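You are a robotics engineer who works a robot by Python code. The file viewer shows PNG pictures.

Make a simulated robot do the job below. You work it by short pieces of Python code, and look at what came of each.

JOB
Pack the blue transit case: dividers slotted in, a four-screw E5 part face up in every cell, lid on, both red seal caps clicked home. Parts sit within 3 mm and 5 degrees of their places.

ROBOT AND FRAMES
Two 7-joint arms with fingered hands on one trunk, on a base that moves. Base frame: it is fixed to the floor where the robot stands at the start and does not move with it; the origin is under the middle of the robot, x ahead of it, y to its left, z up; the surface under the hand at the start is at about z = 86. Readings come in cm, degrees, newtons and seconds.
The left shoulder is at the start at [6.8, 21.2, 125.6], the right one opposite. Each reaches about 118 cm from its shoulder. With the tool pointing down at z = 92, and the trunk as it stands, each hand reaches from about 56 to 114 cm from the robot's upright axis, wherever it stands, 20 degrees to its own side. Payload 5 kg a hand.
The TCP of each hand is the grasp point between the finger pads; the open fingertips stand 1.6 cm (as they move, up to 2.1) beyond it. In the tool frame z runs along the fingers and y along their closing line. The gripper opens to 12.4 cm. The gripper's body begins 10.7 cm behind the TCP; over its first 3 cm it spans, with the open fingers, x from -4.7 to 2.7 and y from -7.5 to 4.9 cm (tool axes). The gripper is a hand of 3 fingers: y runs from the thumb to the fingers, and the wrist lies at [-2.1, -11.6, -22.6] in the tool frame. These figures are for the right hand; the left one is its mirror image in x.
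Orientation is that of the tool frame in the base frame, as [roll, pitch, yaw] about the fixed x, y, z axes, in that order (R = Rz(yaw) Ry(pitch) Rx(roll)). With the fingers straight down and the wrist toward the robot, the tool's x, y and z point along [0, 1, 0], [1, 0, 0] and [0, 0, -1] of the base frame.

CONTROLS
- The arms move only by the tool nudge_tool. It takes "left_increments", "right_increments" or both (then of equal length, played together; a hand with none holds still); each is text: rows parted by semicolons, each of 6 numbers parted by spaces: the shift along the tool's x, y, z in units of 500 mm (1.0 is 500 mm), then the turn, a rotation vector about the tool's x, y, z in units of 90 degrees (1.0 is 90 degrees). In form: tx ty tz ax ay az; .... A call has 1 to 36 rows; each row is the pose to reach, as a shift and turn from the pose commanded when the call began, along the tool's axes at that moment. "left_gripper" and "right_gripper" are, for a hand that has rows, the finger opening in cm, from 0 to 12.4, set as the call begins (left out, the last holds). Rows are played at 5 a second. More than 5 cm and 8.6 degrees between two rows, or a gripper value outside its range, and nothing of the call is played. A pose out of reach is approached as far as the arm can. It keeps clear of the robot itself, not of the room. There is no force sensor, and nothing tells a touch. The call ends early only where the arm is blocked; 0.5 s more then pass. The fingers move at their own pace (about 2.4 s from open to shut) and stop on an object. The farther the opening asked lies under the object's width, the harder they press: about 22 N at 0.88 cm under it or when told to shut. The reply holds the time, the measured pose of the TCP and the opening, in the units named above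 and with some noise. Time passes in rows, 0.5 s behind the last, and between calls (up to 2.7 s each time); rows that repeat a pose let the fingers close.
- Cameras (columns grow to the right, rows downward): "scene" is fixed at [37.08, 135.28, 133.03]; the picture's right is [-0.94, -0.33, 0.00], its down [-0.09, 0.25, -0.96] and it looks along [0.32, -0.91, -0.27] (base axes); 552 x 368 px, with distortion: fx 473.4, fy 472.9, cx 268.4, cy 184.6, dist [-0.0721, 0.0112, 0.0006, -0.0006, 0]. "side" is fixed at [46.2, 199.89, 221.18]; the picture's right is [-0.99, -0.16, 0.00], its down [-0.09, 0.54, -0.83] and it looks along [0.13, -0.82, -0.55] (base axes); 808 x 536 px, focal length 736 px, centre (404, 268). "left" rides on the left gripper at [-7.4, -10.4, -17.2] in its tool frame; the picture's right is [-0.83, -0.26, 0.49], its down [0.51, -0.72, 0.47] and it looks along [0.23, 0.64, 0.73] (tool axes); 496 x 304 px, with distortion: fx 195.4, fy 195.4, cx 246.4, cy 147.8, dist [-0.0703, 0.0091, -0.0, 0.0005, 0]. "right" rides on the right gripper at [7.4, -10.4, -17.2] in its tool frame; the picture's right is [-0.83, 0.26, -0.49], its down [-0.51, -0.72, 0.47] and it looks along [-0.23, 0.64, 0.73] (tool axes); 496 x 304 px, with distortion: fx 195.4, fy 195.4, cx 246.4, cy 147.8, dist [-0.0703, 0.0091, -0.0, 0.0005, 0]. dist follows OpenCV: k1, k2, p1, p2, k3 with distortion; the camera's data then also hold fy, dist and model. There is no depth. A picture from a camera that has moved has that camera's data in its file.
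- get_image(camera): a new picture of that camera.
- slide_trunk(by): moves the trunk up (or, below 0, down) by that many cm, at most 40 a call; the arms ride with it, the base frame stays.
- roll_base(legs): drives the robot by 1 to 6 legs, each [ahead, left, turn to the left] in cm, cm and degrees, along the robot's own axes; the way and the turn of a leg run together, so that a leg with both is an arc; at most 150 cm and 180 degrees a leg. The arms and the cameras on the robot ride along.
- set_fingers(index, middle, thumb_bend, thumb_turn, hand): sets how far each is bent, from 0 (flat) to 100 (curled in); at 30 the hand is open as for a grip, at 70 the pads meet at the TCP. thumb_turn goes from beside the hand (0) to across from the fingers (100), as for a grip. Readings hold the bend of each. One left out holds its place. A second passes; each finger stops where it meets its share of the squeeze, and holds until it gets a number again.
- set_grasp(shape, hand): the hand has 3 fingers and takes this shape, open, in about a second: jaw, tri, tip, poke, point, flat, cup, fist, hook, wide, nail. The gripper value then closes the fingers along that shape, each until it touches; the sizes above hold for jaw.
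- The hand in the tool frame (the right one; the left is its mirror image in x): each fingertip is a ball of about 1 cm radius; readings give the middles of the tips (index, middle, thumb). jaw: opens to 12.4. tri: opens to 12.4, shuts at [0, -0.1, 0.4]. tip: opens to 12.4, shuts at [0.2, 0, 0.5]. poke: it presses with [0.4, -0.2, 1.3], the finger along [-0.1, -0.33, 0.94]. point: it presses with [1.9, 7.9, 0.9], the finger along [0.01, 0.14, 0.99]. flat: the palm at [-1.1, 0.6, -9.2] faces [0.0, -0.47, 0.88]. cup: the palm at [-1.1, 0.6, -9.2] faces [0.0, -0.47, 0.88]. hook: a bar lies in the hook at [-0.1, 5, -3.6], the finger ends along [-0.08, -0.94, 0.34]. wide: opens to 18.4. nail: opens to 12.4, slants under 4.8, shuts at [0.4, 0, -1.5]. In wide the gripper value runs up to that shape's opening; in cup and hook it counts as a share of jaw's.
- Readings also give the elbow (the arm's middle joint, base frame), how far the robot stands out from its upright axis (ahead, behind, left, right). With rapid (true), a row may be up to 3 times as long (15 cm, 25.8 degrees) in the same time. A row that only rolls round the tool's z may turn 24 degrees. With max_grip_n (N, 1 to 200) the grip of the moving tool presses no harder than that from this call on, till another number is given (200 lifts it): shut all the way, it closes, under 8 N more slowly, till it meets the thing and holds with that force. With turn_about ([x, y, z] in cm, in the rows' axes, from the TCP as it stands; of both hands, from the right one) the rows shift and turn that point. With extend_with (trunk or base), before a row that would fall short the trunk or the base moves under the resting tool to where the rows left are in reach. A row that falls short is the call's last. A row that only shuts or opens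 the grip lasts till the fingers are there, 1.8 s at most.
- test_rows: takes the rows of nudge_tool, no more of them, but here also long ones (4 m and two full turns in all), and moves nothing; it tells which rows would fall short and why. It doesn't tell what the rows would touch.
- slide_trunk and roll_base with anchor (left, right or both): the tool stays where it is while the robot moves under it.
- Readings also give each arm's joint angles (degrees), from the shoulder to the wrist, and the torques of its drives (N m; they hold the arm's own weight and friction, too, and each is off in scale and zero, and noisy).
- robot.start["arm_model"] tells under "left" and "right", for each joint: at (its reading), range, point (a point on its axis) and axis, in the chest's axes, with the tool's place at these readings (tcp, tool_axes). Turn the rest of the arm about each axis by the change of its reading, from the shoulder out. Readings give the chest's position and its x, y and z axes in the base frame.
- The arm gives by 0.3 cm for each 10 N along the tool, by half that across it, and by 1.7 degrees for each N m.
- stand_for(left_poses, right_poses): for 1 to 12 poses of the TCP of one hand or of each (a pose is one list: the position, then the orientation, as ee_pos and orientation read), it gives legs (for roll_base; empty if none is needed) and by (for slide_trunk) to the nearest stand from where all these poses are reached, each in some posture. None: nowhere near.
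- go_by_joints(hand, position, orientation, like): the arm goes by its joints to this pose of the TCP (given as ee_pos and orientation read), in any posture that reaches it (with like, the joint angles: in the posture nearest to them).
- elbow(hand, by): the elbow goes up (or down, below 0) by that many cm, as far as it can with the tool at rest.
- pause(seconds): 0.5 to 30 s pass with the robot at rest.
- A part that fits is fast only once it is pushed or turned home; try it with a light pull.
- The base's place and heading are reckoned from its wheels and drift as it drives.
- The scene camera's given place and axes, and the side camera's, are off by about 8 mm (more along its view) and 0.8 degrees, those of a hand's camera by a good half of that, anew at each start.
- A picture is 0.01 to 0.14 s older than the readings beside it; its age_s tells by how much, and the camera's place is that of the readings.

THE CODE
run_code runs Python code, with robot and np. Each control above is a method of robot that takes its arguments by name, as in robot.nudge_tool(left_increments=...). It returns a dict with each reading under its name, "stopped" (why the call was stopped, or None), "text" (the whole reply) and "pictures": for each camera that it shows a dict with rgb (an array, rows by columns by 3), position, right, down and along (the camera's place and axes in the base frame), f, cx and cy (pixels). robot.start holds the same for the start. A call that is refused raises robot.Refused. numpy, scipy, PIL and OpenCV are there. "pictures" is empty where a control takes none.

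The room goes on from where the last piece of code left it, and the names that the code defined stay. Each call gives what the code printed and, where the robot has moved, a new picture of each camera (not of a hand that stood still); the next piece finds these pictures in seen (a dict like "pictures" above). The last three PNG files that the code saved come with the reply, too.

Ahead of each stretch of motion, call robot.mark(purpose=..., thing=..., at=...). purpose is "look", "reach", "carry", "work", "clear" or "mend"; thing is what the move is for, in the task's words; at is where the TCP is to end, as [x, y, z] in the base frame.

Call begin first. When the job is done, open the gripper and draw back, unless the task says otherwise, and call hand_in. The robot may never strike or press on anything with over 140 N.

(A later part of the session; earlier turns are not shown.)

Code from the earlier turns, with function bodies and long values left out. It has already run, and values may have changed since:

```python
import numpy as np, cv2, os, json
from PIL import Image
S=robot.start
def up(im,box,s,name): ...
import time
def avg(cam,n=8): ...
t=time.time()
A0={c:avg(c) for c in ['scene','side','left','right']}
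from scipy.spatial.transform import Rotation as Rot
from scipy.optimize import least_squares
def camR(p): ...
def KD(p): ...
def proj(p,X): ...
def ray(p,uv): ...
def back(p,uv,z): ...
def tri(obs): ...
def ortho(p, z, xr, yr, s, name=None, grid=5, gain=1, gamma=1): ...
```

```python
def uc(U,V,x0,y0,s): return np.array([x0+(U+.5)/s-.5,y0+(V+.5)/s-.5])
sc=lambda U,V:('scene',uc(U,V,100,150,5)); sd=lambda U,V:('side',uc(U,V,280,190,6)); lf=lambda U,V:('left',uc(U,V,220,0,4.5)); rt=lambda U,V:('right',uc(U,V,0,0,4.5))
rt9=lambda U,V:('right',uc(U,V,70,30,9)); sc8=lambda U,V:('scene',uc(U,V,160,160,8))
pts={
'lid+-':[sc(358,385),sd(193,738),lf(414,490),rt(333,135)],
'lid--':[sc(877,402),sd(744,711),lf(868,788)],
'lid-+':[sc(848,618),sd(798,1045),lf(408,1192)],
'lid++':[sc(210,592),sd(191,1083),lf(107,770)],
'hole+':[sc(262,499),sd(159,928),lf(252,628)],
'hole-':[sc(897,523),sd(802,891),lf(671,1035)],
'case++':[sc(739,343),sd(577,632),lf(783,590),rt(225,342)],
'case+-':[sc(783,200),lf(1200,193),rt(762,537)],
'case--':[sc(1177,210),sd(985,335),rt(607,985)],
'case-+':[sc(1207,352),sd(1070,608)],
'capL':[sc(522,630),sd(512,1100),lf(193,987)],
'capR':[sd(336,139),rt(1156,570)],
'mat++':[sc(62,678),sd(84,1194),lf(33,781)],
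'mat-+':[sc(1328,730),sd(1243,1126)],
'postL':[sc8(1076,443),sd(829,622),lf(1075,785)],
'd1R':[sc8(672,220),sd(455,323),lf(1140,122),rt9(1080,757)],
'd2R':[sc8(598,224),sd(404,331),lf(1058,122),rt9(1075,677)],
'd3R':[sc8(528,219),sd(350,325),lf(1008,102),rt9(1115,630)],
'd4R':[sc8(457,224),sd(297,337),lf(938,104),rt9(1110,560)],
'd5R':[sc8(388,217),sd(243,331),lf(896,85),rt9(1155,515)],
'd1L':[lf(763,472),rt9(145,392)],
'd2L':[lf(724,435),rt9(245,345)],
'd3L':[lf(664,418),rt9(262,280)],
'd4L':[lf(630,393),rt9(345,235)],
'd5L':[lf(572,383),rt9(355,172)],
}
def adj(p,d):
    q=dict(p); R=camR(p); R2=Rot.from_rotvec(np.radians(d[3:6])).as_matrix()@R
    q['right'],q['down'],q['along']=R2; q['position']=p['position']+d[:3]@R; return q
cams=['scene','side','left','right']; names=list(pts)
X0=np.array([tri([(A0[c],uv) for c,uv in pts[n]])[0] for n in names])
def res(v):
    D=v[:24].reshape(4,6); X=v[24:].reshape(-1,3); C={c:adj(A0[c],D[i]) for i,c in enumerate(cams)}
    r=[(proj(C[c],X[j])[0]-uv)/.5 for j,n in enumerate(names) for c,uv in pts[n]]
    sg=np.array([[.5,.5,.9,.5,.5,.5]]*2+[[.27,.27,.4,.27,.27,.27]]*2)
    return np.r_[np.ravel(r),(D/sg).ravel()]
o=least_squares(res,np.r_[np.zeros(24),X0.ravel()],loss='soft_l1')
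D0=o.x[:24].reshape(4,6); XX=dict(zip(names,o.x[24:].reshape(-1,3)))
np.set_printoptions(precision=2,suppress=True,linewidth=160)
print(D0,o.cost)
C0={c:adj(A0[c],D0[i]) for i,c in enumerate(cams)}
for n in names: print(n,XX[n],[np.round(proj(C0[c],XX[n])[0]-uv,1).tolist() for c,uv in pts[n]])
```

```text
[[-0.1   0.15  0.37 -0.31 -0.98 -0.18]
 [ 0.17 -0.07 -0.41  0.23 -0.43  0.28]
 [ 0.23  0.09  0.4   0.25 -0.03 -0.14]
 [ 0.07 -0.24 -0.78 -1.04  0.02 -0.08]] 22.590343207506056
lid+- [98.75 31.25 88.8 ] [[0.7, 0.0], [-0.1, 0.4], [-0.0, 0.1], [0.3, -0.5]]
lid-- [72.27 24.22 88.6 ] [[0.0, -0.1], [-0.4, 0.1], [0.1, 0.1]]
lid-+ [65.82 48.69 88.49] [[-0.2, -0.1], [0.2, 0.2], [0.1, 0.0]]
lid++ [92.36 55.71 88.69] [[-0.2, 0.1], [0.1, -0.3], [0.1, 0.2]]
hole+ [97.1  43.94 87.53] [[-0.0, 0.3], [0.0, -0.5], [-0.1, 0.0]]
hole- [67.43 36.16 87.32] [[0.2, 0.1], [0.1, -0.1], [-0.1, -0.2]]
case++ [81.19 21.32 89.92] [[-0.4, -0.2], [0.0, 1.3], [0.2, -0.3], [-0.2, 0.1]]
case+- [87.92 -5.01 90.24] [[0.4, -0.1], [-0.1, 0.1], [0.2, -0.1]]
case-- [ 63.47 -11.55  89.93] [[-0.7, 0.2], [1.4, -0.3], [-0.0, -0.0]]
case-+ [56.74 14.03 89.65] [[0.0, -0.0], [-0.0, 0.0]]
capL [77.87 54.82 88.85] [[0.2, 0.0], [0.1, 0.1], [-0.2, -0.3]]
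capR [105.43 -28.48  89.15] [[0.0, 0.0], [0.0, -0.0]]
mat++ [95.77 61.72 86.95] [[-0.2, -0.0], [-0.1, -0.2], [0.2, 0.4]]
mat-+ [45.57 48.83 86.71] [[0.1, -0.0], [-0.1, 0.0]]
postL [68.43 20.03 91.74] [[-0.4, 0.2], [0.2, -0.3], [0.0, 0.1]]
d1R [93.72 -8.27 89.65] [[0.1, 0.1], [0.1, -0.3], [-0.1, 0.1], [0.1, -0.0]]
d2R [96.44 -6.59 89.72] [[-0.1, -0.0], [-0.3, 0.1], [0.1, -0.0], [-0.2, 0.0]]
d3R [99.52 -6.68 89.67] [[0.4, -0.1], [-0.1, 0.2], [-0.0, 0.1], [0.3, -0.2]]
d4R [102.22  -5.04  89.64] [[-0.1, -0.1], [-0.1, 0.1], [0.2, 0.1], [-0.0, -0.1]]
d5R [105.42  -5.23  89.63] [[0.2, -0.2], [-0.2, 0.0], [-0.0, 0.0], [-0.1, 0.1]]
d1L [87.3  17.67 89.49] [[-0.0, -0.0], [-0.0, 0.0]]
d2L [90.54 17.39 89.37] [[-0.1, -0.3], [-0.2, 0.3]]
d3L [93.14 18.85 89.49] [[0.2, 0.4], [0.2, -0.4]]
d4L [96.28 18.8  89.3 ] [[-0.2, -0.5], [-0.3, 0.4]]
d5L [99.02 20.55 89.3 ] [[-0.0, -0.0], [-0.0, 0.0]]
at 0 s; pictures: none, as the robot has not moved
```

```python
TH=14.7
def T2B(P):
    P=np.asarray(P,float); c,s=np.cos(np.radians(TH)),np.sin(np.radians(TH))
    return np.stack([c*P[...,0]-s*P[...,1],s*P[...,0]+c*P[...,1],P[...,2]],-1)
def B2T(P):
    P=np.asarray(P,float); c,s=np.cos(np.radians(TH)),np.sin(np.radians(TH))
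    return np.stack([c*P[...,0]+s*P[...,1],-s*P[...,0]+c*P[...,1],P[...,2]],-1)
for n in names: print(n,B2T(XX[n]))
def orthoT(p,z,xr,yr,s,name=None,grid=5,gain=1,gamma=1):
    xs=xr[1]-np.arange(int((xr[1]-xr[0])*s))/s; ys=yr[1]-np.arange(int((yr[1]-yr[0])*s))/s
    Y,X=np.meshgrid(ys,xs); W=T2B(np.stack([X,Y,np.full_like(X,z)],-1))
    uv=proj(p,W).astype(np.float32)
    c=(W-p['position'])@camR(p).T
    uv[(c[...,2]<=0)|(np.hypot(c[...,0],c[...,1])>1.9*c[...,2])]=-100
    im=cv2.remap(p['rgb'],uv[...,0],uv[...,1],cv2.INTER_CUBIC)
    if gamma!=1 or gain!=1: im=np.clip(255*gain*(im/255.)**gamma,0,255).astype(np.uint8)
    if grid:
        o=im.copy()
        for x in np.arange(np.ceil(xr[0]/grid)*grid,xr[1],grid):
            r=int(round((xr[1]-x)*s)); cv2.line(o,(0,r),(im.shape[1],r),(255,0,255),1)
            for q in(im,o): cv2.putText(q,'%g'%x,(0,r-2),0,.45,(255,0,0),1)
        for y in np.arange(np.ceil(yr[0]/grid)*grid,yr[1],grid):
            r=int(round((yr[1]-y)*s)); cv2.line(o,(r,0),(r,im.shape[0]),(255,0,255),1)
            for q in(im,o): cv2.putText(q,'%g'%y,(r+2,12),0,.45,(255,0,0),1)
        im=cv2.addWeighted(im,.75,o,.25,0)
    if name: Image.fromarray(im).save(name)
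    return im
for c,n in zip(['side','right','left'],'abc'): orthoT(C0[c],91,(52,112),(-65,42),14,n+'.png',gamma=.7)
```

```text
lid+- [103.45   5.17  88.8 ]
lid-- [76.05  5.09 88.6 ]
lid-+ [76.02 30.39 88.49]
lid++ [103.47  30.45  88.69]
hole+ [105.07  17.86  87.53]
hole- [74.4  17.86 87.32]
case++ [83.94  0.02 89.92]
case+- [ 83.77 -27.16  90.24]
case-- [ 58.46 -27.27  89.93]
case-+ [58.45 -0.83 89.65]
capL [89.23 33.27 88.85]
capR [ 94.76 -54.3   89.15]
mat++ [108.29  35.39  86.95]
mat-+ [56.47 35.67 86.71]
postL [71.27  2.01 91.74]
d1R [ 88.56 -31.78  89.65]
d2R [ 91.62 -30.85  89.72]
d3R [ 94.57 -31.72  89.67]
d4R [ 97.59 -30.81  89.64]
d5R [100.64 -31.81  89.63]
d1L [88.93 -5.06 89.49]
d2L [91.98 -6.16 89.37]
d3L [94.88 -5.4  89.49]
d4L [97.9  -6.25 89.3 ]
d5L [101.    -5.25  89.3 ]
at 0 s; pictures: a.png, b.png, c.png
```

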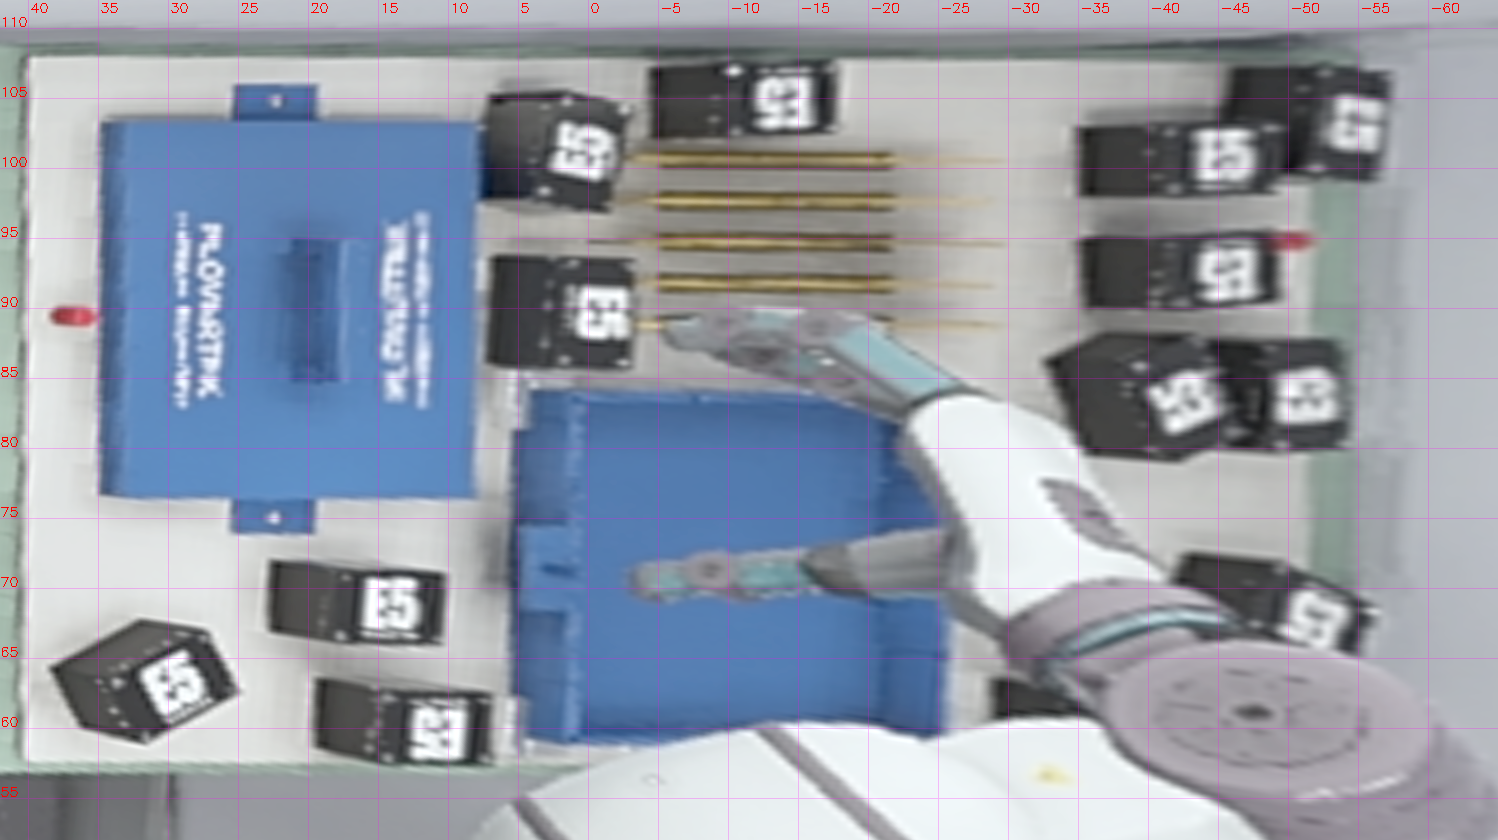

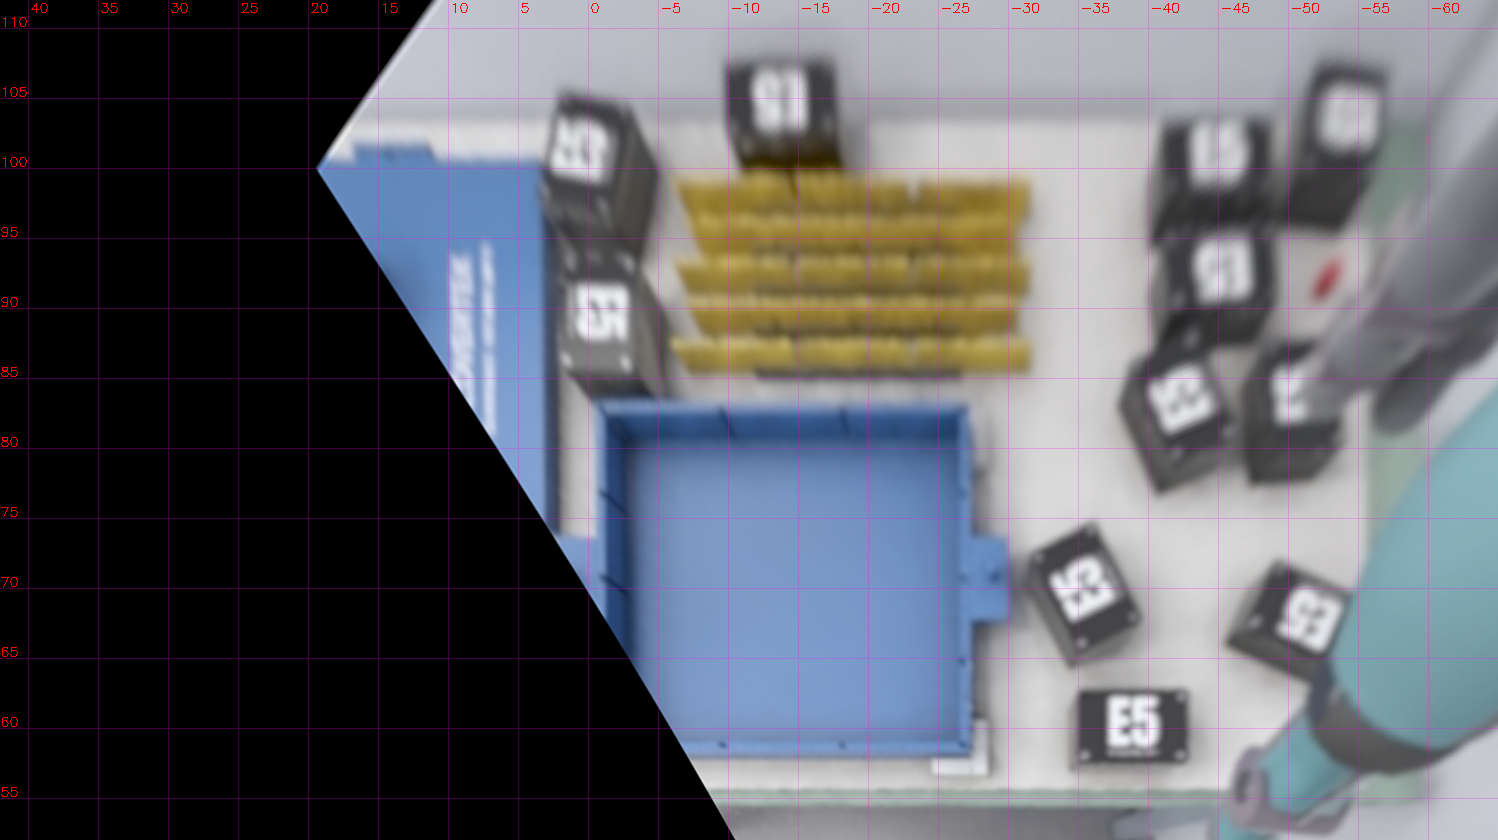

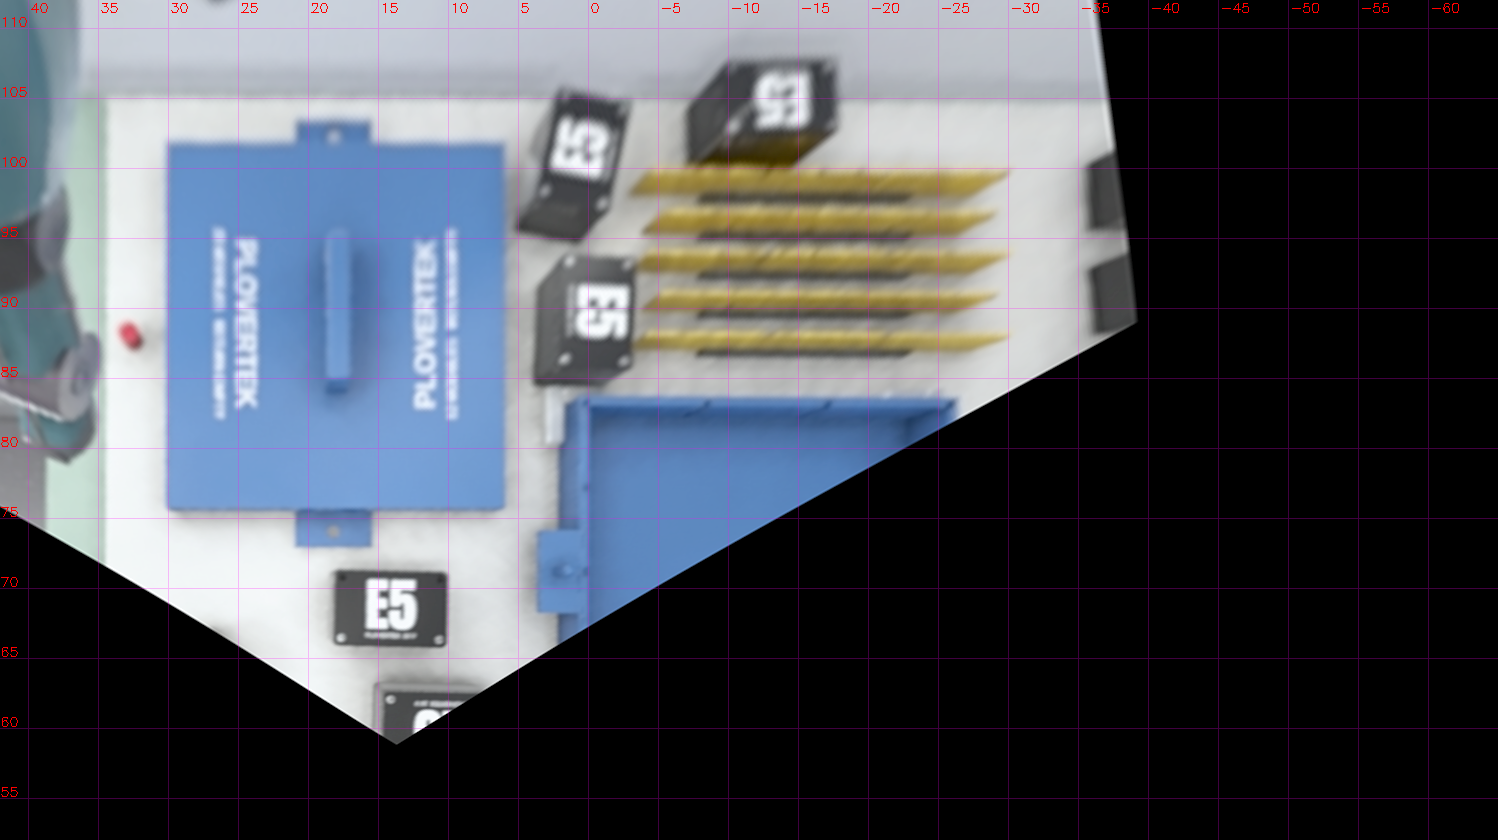

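```python
orthoT(C0['right'],91,(55,90),(-58,-28),32,'a.png',grid=0,gamma=.6)
# wall corner
up(A0['side']['rgb'],(250,0,600,420),3,'b.png')
def Rtool(yawT,tilt=0,side=0):
    # yawT: direction of tool y in the table frame (0 = +u, 90 = +v); tilt about tool x, side about tool y
    return Rot.from_euler('xyz',[180,0,90+TH+yawT],degrees=True)*Rot.from_rotvec(np.radians([tilt,0,0]))*Rot.from_rotvec(np.radians([0,side,0]))
CMD={h:[np.array(S[h+'_ee_pos'],float),Rot.from_euler('xyz',S[h+'_orientation'],degrees=True)] for h in('left','right')}
def rowstr(h,poses):
    p0,R0=CMD[h]; out=[]
    for p,R in poses:
        d=R0.inv().apply(p-p0)/50; a=np.degrees((R0.inv()*R).as_rotvec())/90
        out.append(' '.join('%.6f'%x for x in np.r_[d,a]))
    return '; '.join(out)
def test(h,L):
    r=robot.test_rows(**{h+'_increments':rowstr(h,[(T2B(p),R) for p,R in L])}); print(r['text'])
test('right',[((68,-27,107),Rtool(0)),((88.7,-18.4,90),Rtool(0)),((65,-13.5,90),Rtool(0)),((100.8,-18.4,90),Rtool(0)),((71,-18,95),Rtool(45)),((71,-18,90),Rtool(90)),((71,-9,90),Rtool(90))])
test('right',[((100.7,-45,92),Rtool(0)),((105,-13.7,92),Rtool(0)),((103.2,-54.7,92),Rtool(0))])
test('right',[((100.7,-45,100),Rtool(45)),((103.2,-54.7,92),Rtool(90))])
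test('left',[((60,11,92),Rtool(0)),((62,-5,92),Rtool(0)),((62,-22,92),Rtool(0)),((80,-22,92),Rtool(0)),((89.7,-.7,92),Rtool(-90)),((101,.7,92),Rtool(-90)),((105,-13.7,92),Rtool(0))])
print([B2T(C0[c]['position']) for c in cams])
```

```text
right hand would fall short: row 2, 3, 4, 5, 6, 7 (row 2: joint 1, 2 at its end (1 is at the shoulder); short by 13.0 cm and 0.0 degrees; another posture of the arm reaches the last pose; with extend_with the robot looks for a place from which the rows are in reach)
right fingertips at the last pose, as now bent (base frame): [[68.2, 16.0, 89.6], [70.6, 16.7, 89.5], [72.8, 2.4, 89.8]]
right hand would fall short: row 1, 2, 3 (row 1: joint 1, 2 at its end (1 is at the shoulder); short by 11.9 cm and 4.0 degrees; the last pose is in reach with the trunk moved by -30.0 cm; with extend_with the robot looks for a place from which the rows are in reach)
right fingertips at the last pose, as now bent (base frame): [[120.3, -24.0, 91.6], [121.1, -26.3, 91.5], [106.8, -28.5, 91.8]]
right hand would fall short: row 1, 2 (row 1: joint 2 at its end (1 is at the shoulder); short by 12.5 cm and 16.0 degrees; no clear posture reaches the last pose from here; it does with the base 30.0 cm ahead and 0.0 to the left; with extend_with the robot looks for a place from which the rows are in reach)
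right fingertips at the last pose, as now bent (base frame): [[111.0, -20.0, 91.6], [113.4, -19.3, 91.5], [115.6, -33.6, 91.8]]
every row is in reach
left fingertips at the last pose, as now bent (base frame): [[112.2, 14.3, 91.5], [111.5, 16.7, 91.4], [98.1, 11.5, 91.7]]
[array([ 70.33, 121.13, 132.78]), array([ 95.27, 181.94, 221.47]), array([ 70.05,  22.12, 131.15]), array([ 49.7 , -27.86, 132.62])]
at 0 s; pictures: scene, side, a.png, b.png
```

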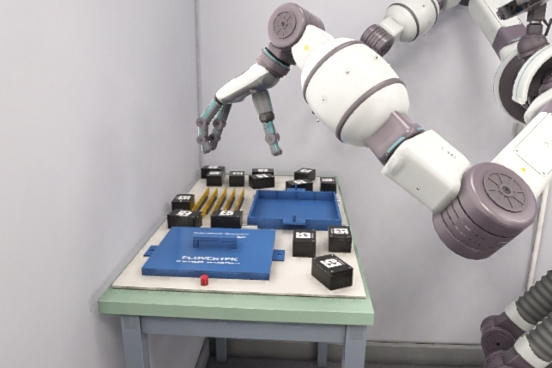

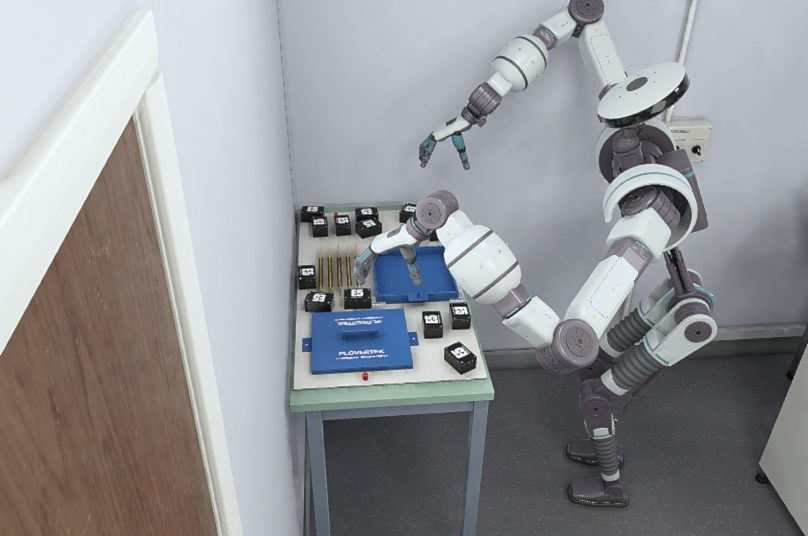

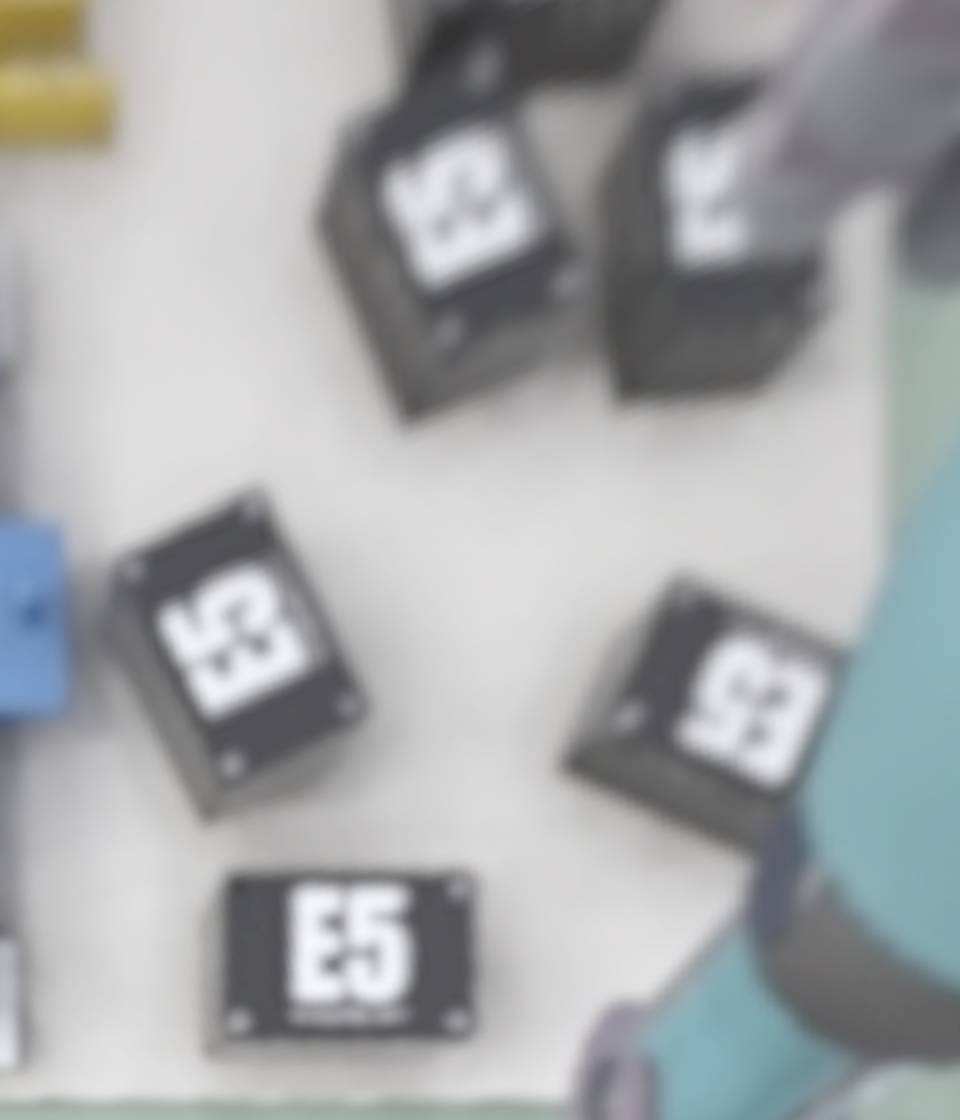

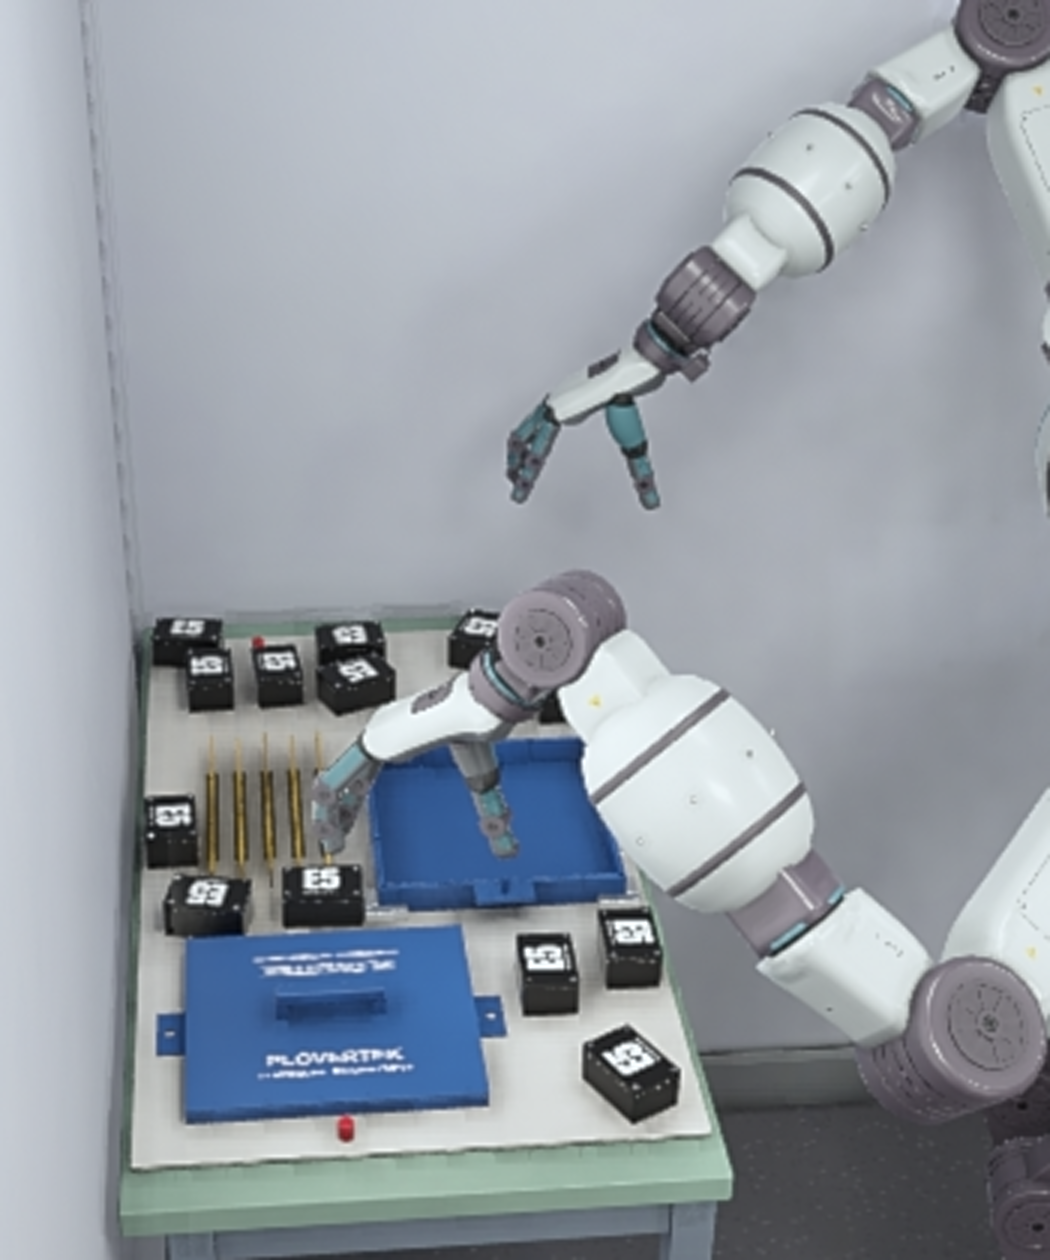

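```python
print('floor line',B2T(back(C0['side'],[(503,370),(560,366),(760,355)],0)))
# wall corner (vertical line) from two views
for c,uvs in [('side',[(278,10),(293,200)]),('scene',[(194,5),(202,160)])]:
    for uv in uvs:
        v=B2T(ray(C0[c],uv)[0]); p=B2T(C0[c]['position'])
        print(c,[ (p+v*(vv-p[1])/v[1]).round(1) for vv in(-60,-65,-70)])
AM=S['arm_model']
def fk(h,q,chest=None):
    m=AM[h]; cp,ca=chest or (np.array(LAST['chest position']),np.array(LAST['chest axes']))
    R=np.eye(3); t=np.zeros(3); P=[]
    for i in range(7):
        a=np.array(m['axis'][i]); a=a/np.linalg.norm(a); p=np.array(m['point'][i])
        P.append(R@p+t)
        Ri=Rot.from_rotvec(a*np.radians(q[i]-m['at'][i])).as_matrix()
        t=t+R@(p-Ri@p); R=R@Ri
    tcp=R@np.array(m['tcp'])+t; Rt=R@np.array(m['tool_axes']).T
    return cp+tcp@ca, Rot.from_matrix(ca.T@Rt), cp+np.array(P)@ca
LAST=S
for h in('left','right'):
    p,R,P=fk(h,S[h+'_joint angles']); print(p,R.as_euler('xyz',degrees=True)); print(B2T(P))
def postures(h,pT,R,n=60,chest=None,seed=0):
    rg=np.array(AM[h]['range']); rs=np.random.RandomState(seed); out=[]
    for k in range(n):
        q0=rs.uniform(rg[:,0],rg[:,1])
        def f(q):
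            p,Rr,_=fk(h,q,chest); return np.r_[p-T2B(pT),20*(Rr*R.inv()).as_rotvec()]
        o=least_squares(f,q0,bounds=(rg[:,0],rg[:,1]),max_nfev=40)
        if o.cost<1e-3: out.append((o.x,B2T(fk(h,o.x,chest)[2][3])))
    return out
for q,e in sorted(postures('right',(88.7,-18.4,90),Rtool(0),40),key=lambda t:t[1][2]): print(q.round(0),e.round(0))
```

```text
floor line [[ 23.23 -62.52   0.  ]
 [ -3.14 -62.76   0.  ]
 [-97.94 -61.53   0.  ]]
side [array([109.7, -60. , 160.1]), array([110. , -65. , 158.8]), array([110.3, -70. , 157.6])]
side [array([110.1, -60. ,  92.1]), array([110.4, -65. ,  89.4]), array([110.7, -70. ,  86.7])]
scene [array([109.5, -60. , 151. ]), array([110.6, -65. , 151.5]), array([111.7, -70. , 152. ])]
scene [array([108.4, -60. ,  92.6]), array([109.4, -65. ,  91.4]), array([110.5, -70. ,  90.3])]
[ 72.33  46.58 114.48] [179.93  -0.02  90.01]
[[  9.84  10.7  125.57]
 [ 11.97  18.81 125.57]
 [ 20.28  29.32 120.45]
 [ 42.47  52.6  110.44]
 [ 53.49  47.42 118.46]
 [ 71.1   31.71 137.02]
 [ 74.3   30.87 132.63]]
[ 65.78 -21.91 114.78] [179.94   0.02  89.99]
[[  3.35 -14.05 125.57]
 [  1.22 -22.14 125.57]
 [  3.37 -32.39 135.4 ]
 [ 11.94 -56.   157.84]
 [ 24.62 -51.23 152.45]
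 [ 46.3  -36.99 137.32]
 [ 49.51 -37.83 132.93]]
[ 68. -18.  -2.  76.  -9. -82.  -6.] [ 37. -16.  94.]
[ 68. -21.   2.  76. -12. -82.  -9.] [ 37. -14.  95.]
[ 68. -21.   2.  76. -13. -82. -10.] [ 37. -14.  95.]
[ 68. -22.   4.  76. -14. -81. -11.] [ 37. -13.  95.]
[ 74.   2. -30.  76.  15. -81.  16.] [ 38. -31.  96.]
[ 88.  16. -60.  76.  37. -71.  36.] [ 39. -43. 105.]
[  93.   18.  -69.   76. -138.   68. -140.] [ 40. -45. 109.]
[104.  21. -87.  76.  52. -59.  49.] [ 41. -47. 116.]
[104.  21. -88.  76.  53. -59.  49.] [ 42. -47. 117.]
[ 114.   20. -104.   76.   61.  -51.   56.] [ 43. -46. 123.]
[ 137.    4. -147.   76.  -94.   23. -110.] [ 45. -35. 140.]
at 0 s; pictures: none, as the robot has not moved
```

```python
def rodr(a,t):
    K=np.array([[0,-a[2],a[1]],[a[2],0,-a[0]],[-a[1],a[0],0]]); return np.eye(3)+np.sin(t)*K+(1-np.cos(t))*K@K
AMn={h:dict(ax=np.array(AM[h]['axis'])/np.linalg.norm(AM[h]['axis'],axis=1)[:,None],pt=np.array(AM[h]['point']),at=np.array(AM[h]['at']),rg=np.array(AM[h]['range']),tcp=np.array(AM[h]['tcp']),Rt=Rot.from_matrix(np.array(AM[h]['tool_axes']).T).as_matrix()) for h in AM}
def fkJ(h,q,chest):
    m=AMn[h]; cp,ca=chest; R=ca.T.copy(); t=cp.copy(); P=np.zeros((7,3)); Ax=np.zeros((7,3))
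    for i in range(7):
        P[i]=R@m['pt'][i]+t; Ax[i]=R@m['ax'][i]; R=R@rodr(m['ax'][i],np.radians(q[i]-m['at'][i])); t=P[i]-R@m['pt'][i]
    p=R@m['tcp']+t
    return p,R@m['Rt'],P,np.r_[np.cross(Ax,p-P).T,20*Ax.T]
def ik(h,p,Rm,q,chest,it=40,qn=None,kn=0.):
    rg=AMn[h]['rg']; q=np.array(q,float)
    for k in range(it):
        pp,RR,P,J=fkJ(h,q,chest); e=np.r_[p-pp,20*cv2.Rodrigues(Rm@RR.T)[0].ravel()]
        Ji=J.T@np.linalg.inv(J@J.T+1*np.eye(6)); dq=np.degrees(Ji@e)
        if qn is not None and k<it-6: dq+=kn*(np.eye(7)-np.linalg.pinv(J)@J)@(qn-q)
        dq*=min(1,15/np.abs(dq).max()); q=np.clip(q+dq,rg[:,0],rg[:,1])
        if qn is None and np.linalg.norm(e)<.01: break
    return q,np.linalg.norm(e),P
def chest_at(u0,v0,phi):
    Rz=Rot.from_euler('z',TH+phi,degrees=True).as_matrix()
    return T2B([u0,v0,0])+Rz@np.array([5,0,126.44]), np.array(S['chest axes'])@Rz.T
QN={'right':np.array([70,45,-30,105,55,-80,30.]),'left':np.array([70,45,-30,105,55,-80,30.])}
need={'right':[('d1',(88.7,-18.4,90),Rtool(0)),('d5',(100.8,-18.4,90),Rtool(0)),('c0',(62,-22,91),Rtool(0)),('c0b',(62,-5,91),Rtool(0)),('c0 90',(62,-22,91),Rtool(90)),('c3 90',(80,-5,91),Rtool(90)),('dx',(71,-9,90),Rtool(90)),
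 ('P8',(70,-35.4,92),Rtool(-65)),('P9',(67.8,-51.5,92),Rtool(-25)),('P10',(83.5,-42.5,92),Rtool(-65)),('P11',(84,-51,92),Rtool(-90)),('P11l',(84,-51,92),Rtool(0)),('P13',(100.7,-45,92),Rtool(0)),('P14',(103.2,-54.7,92),Rtool(-5,-15)),('P14b',(103.2,-54.7,92),Rtool(-5,15)),('cap',(94.8,-54.3,89),Rtool(-20)),('P6',(105,-13.7,92),Rtool(90,0,15)),('P6b',(105,-13.7,92),Rtool(90,0,-15))],
 'left':[('P1',(63.5,29.7,92),Rtool(32)),('P3',(60,10.8,92),Rtool(0)),('P4',(89.7,-.7,92),Rtool(-90)),('P5',(101,.7,92),Rtool(-100)),('c',(62,-5,91),Rtool(0)),('c3',(80,-22,91),Rtool(0)),('lid',(89.7,17.8,92),Rtool(-90)),('lid2',(71,-13.5,95),Rtool(0)),('cap',(89,33,89),Rtool(-30)),('P6',(105,-13.7,92),Rtool(-90,0,15))]}
print(Rtool(0,15).apply([0,0,1]),Rtool(90,0,15).apply([0,0,1]))
for st in [(10,15,0),(8,15,5),(12,15,-5)]:
    print('stand',st); ch=chest_at(*st)
    for h in need:
        for n,p,R in need[h]:
            q,e,P=ik(h,T2B(p),R.as_matrix(),QN[h],ch,60,QN[h],.3)
            print('  ',h,n,q.round(0),'err %.1f'%e,'elbow',B2T(P[3]).round(0),'wrist',B2T(P[5]).round(0))
```

```text
77.] err 0.0 elbow [ 35. -45. 104.] wrist [ 77. -33. 115.]
   right P11 [  67.   53.  -27.   83.   21. -107.   89.] err 0.0 elbow [ 39. -44. 105.] wrist [ 82. -39. 115.]
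   right P11l [ 52.  67. -17.  83.  68. -61.   0.] err 0.0 elbow [ 29. -50. 110.] wrist [ 72. -53. 115.]
   right P13 [ 79.  47. -30.  58.  56. -65.  -6.] err 0.0 elbow [ 46. -40. 108.] wrist [ 89. -47. 115.]
   right P14 [ 76.  49. -24.  51.  60. -47. -14.] err 0.0 elbow [ 44. -41. 107.] wrist [ 86. -55. 111.]
   right P14b [102.  36. -36.  17.  50. -70. -22.] err 3.1 elbow [ 59. -30. 123.] wrist [ 95. -54. 117.]
   right cap [ 71.  54. -28.  63.  49. -62.  15.] err 0.0 elbow [ 40. -44. 107.] wrist [ 83. -52. 112.]
   right P6 [ 102.   16.  -29.   17.   65. -104.  -87.] err 5.7 elbow [ 64. -14. 123.] wrist [106. -25. 115.]
   right P6b [ 88.  25. -30.  47.  75. -86. -90.] err 0.0 elbow [ 57. -25. 108.] wrist [101. -25. 114.]
   left P1 [  59.   36.  -47.  140.   16. -115.   84.] err 6.3 elbow [41. 62. 93.] wrist [ 52.  25. 115.]
   left P3 [  64.   21.  -60.  137.   12. -115.   68.] err 2.0 elbow [46. 50. 90.] wrist [ 48.  13. 115.]
   left P4 [ 84.   5. -46.  69.  70. -83. -44.] err 0.0 elbow [ 59.  38. 103.] wrist [ 92.  11. 115.]
   left P5 [105. -13. -28.   9.  62. -83. -86.] err 0.0 elbow [ 63.  23. 120.] wrist [105.  12. 115.]
   left c [  68.    3.  -68.  119.    7. -115.   71.] err 1.8 elbow [50. 35. 91.] wrist [ 50.  -3. 114.]
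   left c3 [ 82. -15. -66.  76.  11. -97.  67.] err 0.0 elbow [ 55.  21. 101.] wrist [ 68. -20. 114.]
   left lid [ 80.  20. -40.  78.  76. -89. -51.] err 0.0 elbow [ 55.  50. 101.] wrist [ 92.  29. 115.]
   left lid2 [  78.   -6.  -65.  101.   12. -112.   70.] err 0.0 elbow [55. 28. 98.] wrist [ 59. -11. 118.]
   left cap [ 69.  40. -40. 100.  52. -72.   9.] err 0.0 elbow [ 45.  65. 100.] wrist [ 80.  41. 112.]
   left P6 [106. -23. -35.   5.  62. -59. -79.] err 1.4 elbow [ 60.  19. 116.] wrist [100.  -2. 114.]
stand (8, 15, 5)
   right d1 [ 60.  54. -30. 102.  43. -73.  33.] err 0.0 elbow [ 39. -41. 103.] wrist [ 77. -21. 113.]
   right d5 [ 74.  43. -35.  80.  42. -70.  23.] err 0.0 elbow [ 48. -34. 103.] wrist [ 89. -21. 113.]
code9:17: RuntimeWarning: divide by zero encountered in scalar divide
  dq*=min(1,15/np.abs(dq).max()); q=np.clip(q+dq,rg[:,0],rg[:,1])
   right c0 [ 60.  97. -57. 137.  41. -50.  68.] err 0.0 elbow [ 21. -53. 129.] wrist [ 50. -24. 114.]
   right c0b [ 42.  59. -28. 143.  31. -91.  60.] err 0.0 elbow [ 30. -45. 101.] wrist [ 50.  -7. 114.]
   right c0 90 [  28.   50.   13.  114.   92. -102.  -61.] err 0.0 elbow [ 25. -42.  95.] wrist [ 64. -34. 114.]
   right c3 90 [ 64.  43. -27.  95.  86. -91. -54.] err 0.0 elbow [ 44. -35.  99.] wrist [ 82. -17. 114.]
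   right dx [ 51.  52. -20. 108.  90. -88. -52.] err 0.0 elbow [ 36. -41. 100.] wrist [ 73. -21. 113.]
   right P8 [  31.   53.    3.  121.   20. -112.   78.] err 0.0 elbow [ 26. -43.  98.] wrist [ 63. -26. 115.]
   right P9 [ 67. 104. -65. 109.  59. -39.  58.] err 0.0 elbow [ 16. -53. 133.] wrist [ 56. -49. 115.]
   right P10 [ 55.  61. -21.  96.  28. -98.  79.] err 0.0 elbow [ 35. -45. 106.] wrist [ 77. -33. 115.]
   right P11 [  63.   58.  -24.   82.   24. -106.   90.] err 0.0 elbow [ 39. -44. 107.] wrist [ 82. -39. 115.]
   right P11l [ 41.  70.  -6.  82.  70. -60.  -0.] err 0.0 elbow [ 28. -49. 110.] wrist [ 72. -53. 115.]
   right P13 [ 77.  52. -27.  57.  58. -64.  -7.] err 0.0 elbow [ 46. -40. 109.] wrist [ 89. -47. 115.]
   right P14 [ 74.  53. -21.  49.  63. -46. -15.] err 0.0 elbow [ 44. -40. 108.] wrist [ 86. -55. 111.]
   right P14b [101.  41. -34.  17.  50. -70. -23.] err 3.6 elbow [ 58. -29. 123.] wrist [ 95. -53. 117.]
   right cap [ 68.  59. -26.  62.  51. -60.  15.] err 0.0 elbow [ 40. -44. 108.] wrist [ 83. -52. 112.]
   right P6 [ 102.   21.  -28.   17.   65. -105.  -88.] err 6.1 elbow [ 64. -14. 123.] wrist [106. -25. 115.]
   right P6b [ 88.  30. -28.  46.  76. -86. -91.] err 0.0 elbow [ 57. -24. 108.] wrist [101. -25. 114.]
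   left P1 [  63.   31.  -50.  134.   14. -115.   80.] err 5.0 elbow [38. 61. 93.] wrist [ 52.  25. 115.]
   left P3 [  65.   16.  -61.  132.   13. -115.   64.] err 0.3 elbow [43. 50. 91.] wrist [ 48.  13. 115.]
   left P4 [ 87.  -3. -47.  59.  69. -83. -50.] err 0.0 elbow [ 56.  35. 105.] wrist [ 92.  11. 115.]
   left P5 [101. -16. -31.  17.  61. -84. -82.] err 3.5 elbow [ 59.  23. 122.] wrist [101.  12. 114.]
   left c [  70.   -1.  -69.  115.    8. -115.   69.] err 0.0 elbow [47. 36. 92.] wrist [ 50.  -3. 114.]
   left c3 [ 83. -21. -67.  68.  12. -92.  65.] err 0.0 elbow [ 52.  20. 103.] wrist [ 68. -20. 114.]
   left lid [ 83.  12. -42.  69.  75. -89. -56.] err 0.0 elbow [ 53.  48. 103.] wrist [ 92.  29. 115.]
   left lid2 [  79.  -10.  -67.   95.   13. -108.   68.] err 0.0 elbow [52. 28. 99.] wrist [ 59. -11. 118.]
   left cap [ 74.  32. -44.  93.  51. -72.   5.] err 0.0 elbow [44. 63. 99.] wrist [ 80.  41. 112.]
   left P6 [105. -23. -36.   4.  61. -57. -80.] err 8.5 elbow [ 58.  22. 116.] wrist [ 98.   5. 113.]
stand (12, 15, -5)
   right d1 [ 66.  44. -37. 103.  40. -77.  31.] err 0.0 elbow [ 40. -41. 100.] wrist [ 77. -21. 113.]
   right d5 [ 77.  34. -41.  81.  40. -72.  23.] err 0.0 elbow [ 48. -34. 102.] wrist [ 89. -21. 113.]
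   right c0 [ 47.  83. -38. 138.  43. -61.  57.] err 0.0 elbow [ 18. -54. 119.] wrist [ 50. -24. 114.]
   right c0b [ 50.  49. -38. 144.  28. -96.  55.] err 0.0 elbow [ 30. -42.  96.] wrist [ 50.  -7. 114.]
   right c0 90 [ 41.  55.  -9. 115.  95. -94. -60.] err 0.0 elbow [ 24. -46.  99.] wrist [ 64. -34. 114.]
   right c3 90 [ 69.  34. -34.  96.  84. -92. -53.] err 0.0 elbow [ 45. -35.  98.] wrist [ 82. -17. 114.]
   right dx [ 60.  44. -30. 109.  88. -90. -51.] err 0.0 elbow [ 36. -41.  98.] wrist [ 73. -21. 113.]
   right P8 [  47.   56.  -19.  122.   25. -111.   84.] err 0.0 elbow [ 27. -47. 101.] wrist [ 63. -26. 115.]
   right P9 [ 59.  94. -50. 110.  57. -47.  54.] err 0.0 elbow [ 14. -55. 127.] wrist [ 56. -49. 115.]
   right P10 [  64.   51.  -28.   97.   23. -101.   75.] err 0.0 elbow [ 36. -44. 102.] wrist [ 77. -33. 115.]
   right P11 [  70.   48.  -29.   83.   19. -109.   87.] err 0.0 elbow [ 39. -43. 104.] wrist [ 82. -39. 115.]
   right P11l [ 59.  62. -21.  84.  65. -64.  -1.] err 0.0 elbow [ 29. -50. 108.] wrist [ 72. -53. 115.]
   right P13 [ 81.  43. -32.  59.  55. -65.  -6.] err 0.0 elbow [ 46. -40. 107.] wrist [ 89. -47. 115.]
   right P14 [ 79.  44. -27.  52.  59. -47. -13.] err 0.0 elbow [ 44. -41. 107.] wrist [ 86. -55. 111.]
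   right P14b [103.  31. -37.  17.  49. -70. -22.] err 2.8 elbow [ 59. -30. 123.] wrist [ 95. -54. 117.]
   right cap [ 74.  50. -31.  64.  47. -63.  15.] err 0.0 elbow [ 40. -44. 106.] wrist [ 83. -52. 112.]
   right P6 [ 102.   10.  -30.   17.   65. -104.  -87.] err 5.5 elbow [ 64. -15. 122.] wrist [107. -25. 115.]
   right P6b [ 89.  20. -32.  48.  75. -86. -89.] err 0.0 elbow [ 57. -25. 108.] wrist [101. -25. 114.]
   left P1 [  56.   42.  -45.  144.   17. -115.   89.] err 7.0 elbow [44. 63. 94.] wrist [ 53.  25. 115.]
   left P3 [  62.   24.  -59.  141.   12. -115.   71.] err 3.9 elbow [50. 50. 90.] wrist [ 48.  13. 115.]
   left P4 [ 81.  13. -45.  78.  71. -83. -39.] err 0.0 elbow [ 62.  40. 101.] wrist [ 92.  11. 115.]
   left P5 [ 92.   2. -38.  42.  71. -88. -69.] err 0.0 elbow [ 65.  31. 109.] wrist [105.  12. 115.]
   left c [  67.    6.  -66.  124.    6. -115.   73.] err 3.9 elbow [53. 35. 90.] wrist [ 50.  -3. 114.]
   left c3 [  80.   -9.  -64.   82.   11. -101.   69.] err 0.0 elbow [ 58.  21. 100.] wrist [ 68. -20. 114.]
   left lid [ 76.  28. -37.  86.  78. -88. -47.] err 0.0 elbow [ 57.  53. 100.] wrist [ 92.  29. 115.]
   left lid2 [  77.   -1.  -64.  106.   12. -115.   72.] err 0.3 elbow [58. 28. 97.] wrist [ 59. -11. 118.]
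   left cap [ 63.  48. -36. 106.  52. -71.  13.] err 0.0 elbow [ 46.  67. 101.] wrist [ 80.  41. 112.]
   left P6 [ 95.  -8. -44.  36.  61. -65. -62.] err 0.0 elbow [ 64.  22. 111.] wrist [101.  -2. 114.]
at 0 s; pictures: none, as the robot has not moved
```

```python
import pickle
def show(r,hs=('left','right')):
    global LAST
    LAST=r
    print('t',r.get('time'),'stopped',r['stopped'],'chest',r.get('chest position'))
    for h in hs:
        if h+'_ee_pos' not in r: continue
        R=Rot.from_euler('xyz',r[h+'_orientation'],degrees=True)
        print(h,'T',B2T(r[h+'_ee_pos']),'ori',r[h+'_orientation'],'gap',r[h+'_finger_gap'],'dcmd',B2T(np.array(r[h+'_ee_pos'])-CMD[h][0]),B2T(np.degrees((R*CMD[h][1].inv()).as_rotvec())))
        print('   q',r[h+'_joint angles'],'elbow',B2T(r[h+'_elbow']).round(0),'tips',r[h+'_fingertips'],'tq',r[h+'_joint torques'])
def resetcmd(r,hs=('left','right')):
    for h in hs: CMD[h]=[np.array(r[h+'_ee_pos'],float),Rot.from_euler('xyz',r[h+'_orientation'],degrees=True)]
robot.mark(purpose='reach',thing='dividers (stand square to the table, right elbow clear of the wall)',at=T2B([75.8,-3.9,114.8]).tolist())
r=robot.roll_base(legs=[[7.6,19.2,14.7]])
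print(r['text']); resetcmd(r); show(r)
```

```text
time: 2.8
left_ee_pos: [62.77, 83.32, 114.41]
left_orientation: [-179.9, 0.1, 105.1]
left_finger_gap: 12.36
left_shape: jaw
left_bend: [30.0, 30.0, 30.0, 97.0]
left_fingertips: [[-0.88, 7.07, 0.45], [1.54, 7.09, 0.53], [0.05, -7.2, 0.28]]
left_joint angles: [72.2, 58.8, -15.3, 105.2, 59.2, -94.1, 21.0]
left_joint torques: [27.89, 20.86, 15.35, 6.77, -0.01, 1.77, 0.01]
left_elbow: [15.45, 86.1, 110.55]
right_ee_pos: [74.16, 15.55, 114.84]
right_orientation: [-179.9, 0.0, 105.2]
right_finger_gap: 12.37
right_shape: jaw
right_bend: [30.0, 30.0, 30.0, 97.0]
right_fingertips: [[0.89, 7.08, 0.37], [-1.63, 7.17, 0.48], [0.02, -7.17, 0.17]]
right_joint angles: [0.3, 139.3, 25.5, 125.1, 81.3, -41.4, 76.2]
right_joint torques: [25.79, 15.13, 13.43, -10.04, -0.83, 0.73, 0.02]
right_elbow: [43.11, -23.39, 157.83]
trunk travel left (down, up): [-44.9, 11.4]
robot x, y, heading: [4.73, 19.45, 15.0]
stands out: [81.9, 26.0, 70.9, 60.4]
chest position: [10.0, 20.93, 126.46]
chest axes: [[0.8694, 0.2345, -0.4349], [-0.2607, 0.9654, -0.0007], [0.4197, 0.1139, 0.9005]]
t 2.8 stopped None chest [10.0, 20.93, 126.46]
left T [ 81.86  64.66 114.41] ori [-179.9, 0.1, 105.1] gap 12.36 dcmd [0. 0. 0.] [0. 0. 0.]
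   q [72.2, 58.8, -15.3, 105.2, 59.2, -94.1, 21.0] elbow [ 37.  79. 111.] tips [[-0.88, 7.07, 0.45], [1.54, 7.09, 0.53], [0.05, -7.2, 0.28]] tq [27.89, 20.86, 15.35, 6.77, -0.01, 1.77, 0.01]
right T [ 75.68  -3.78 114.84] ori [-179.9, 0.0, 105.2] gap 12.37 dcmd [0. 0. 0.] [0. 0. 0.]
   q [0.3, 139.3, 25.5, 125.1, 81.3, -41.4, 76.2] elbow [ 36. -34. 158.] tips [[0.89, 7.08, 0.37], [-1.63, 7.17, 0.48], [0.02, -7.17, 0.17]] tq [25.79, 15.13, 13.43, -10.04, -0.83, 0.73, 0.02]
at 3 s; pictures: scene, right, left, side
```

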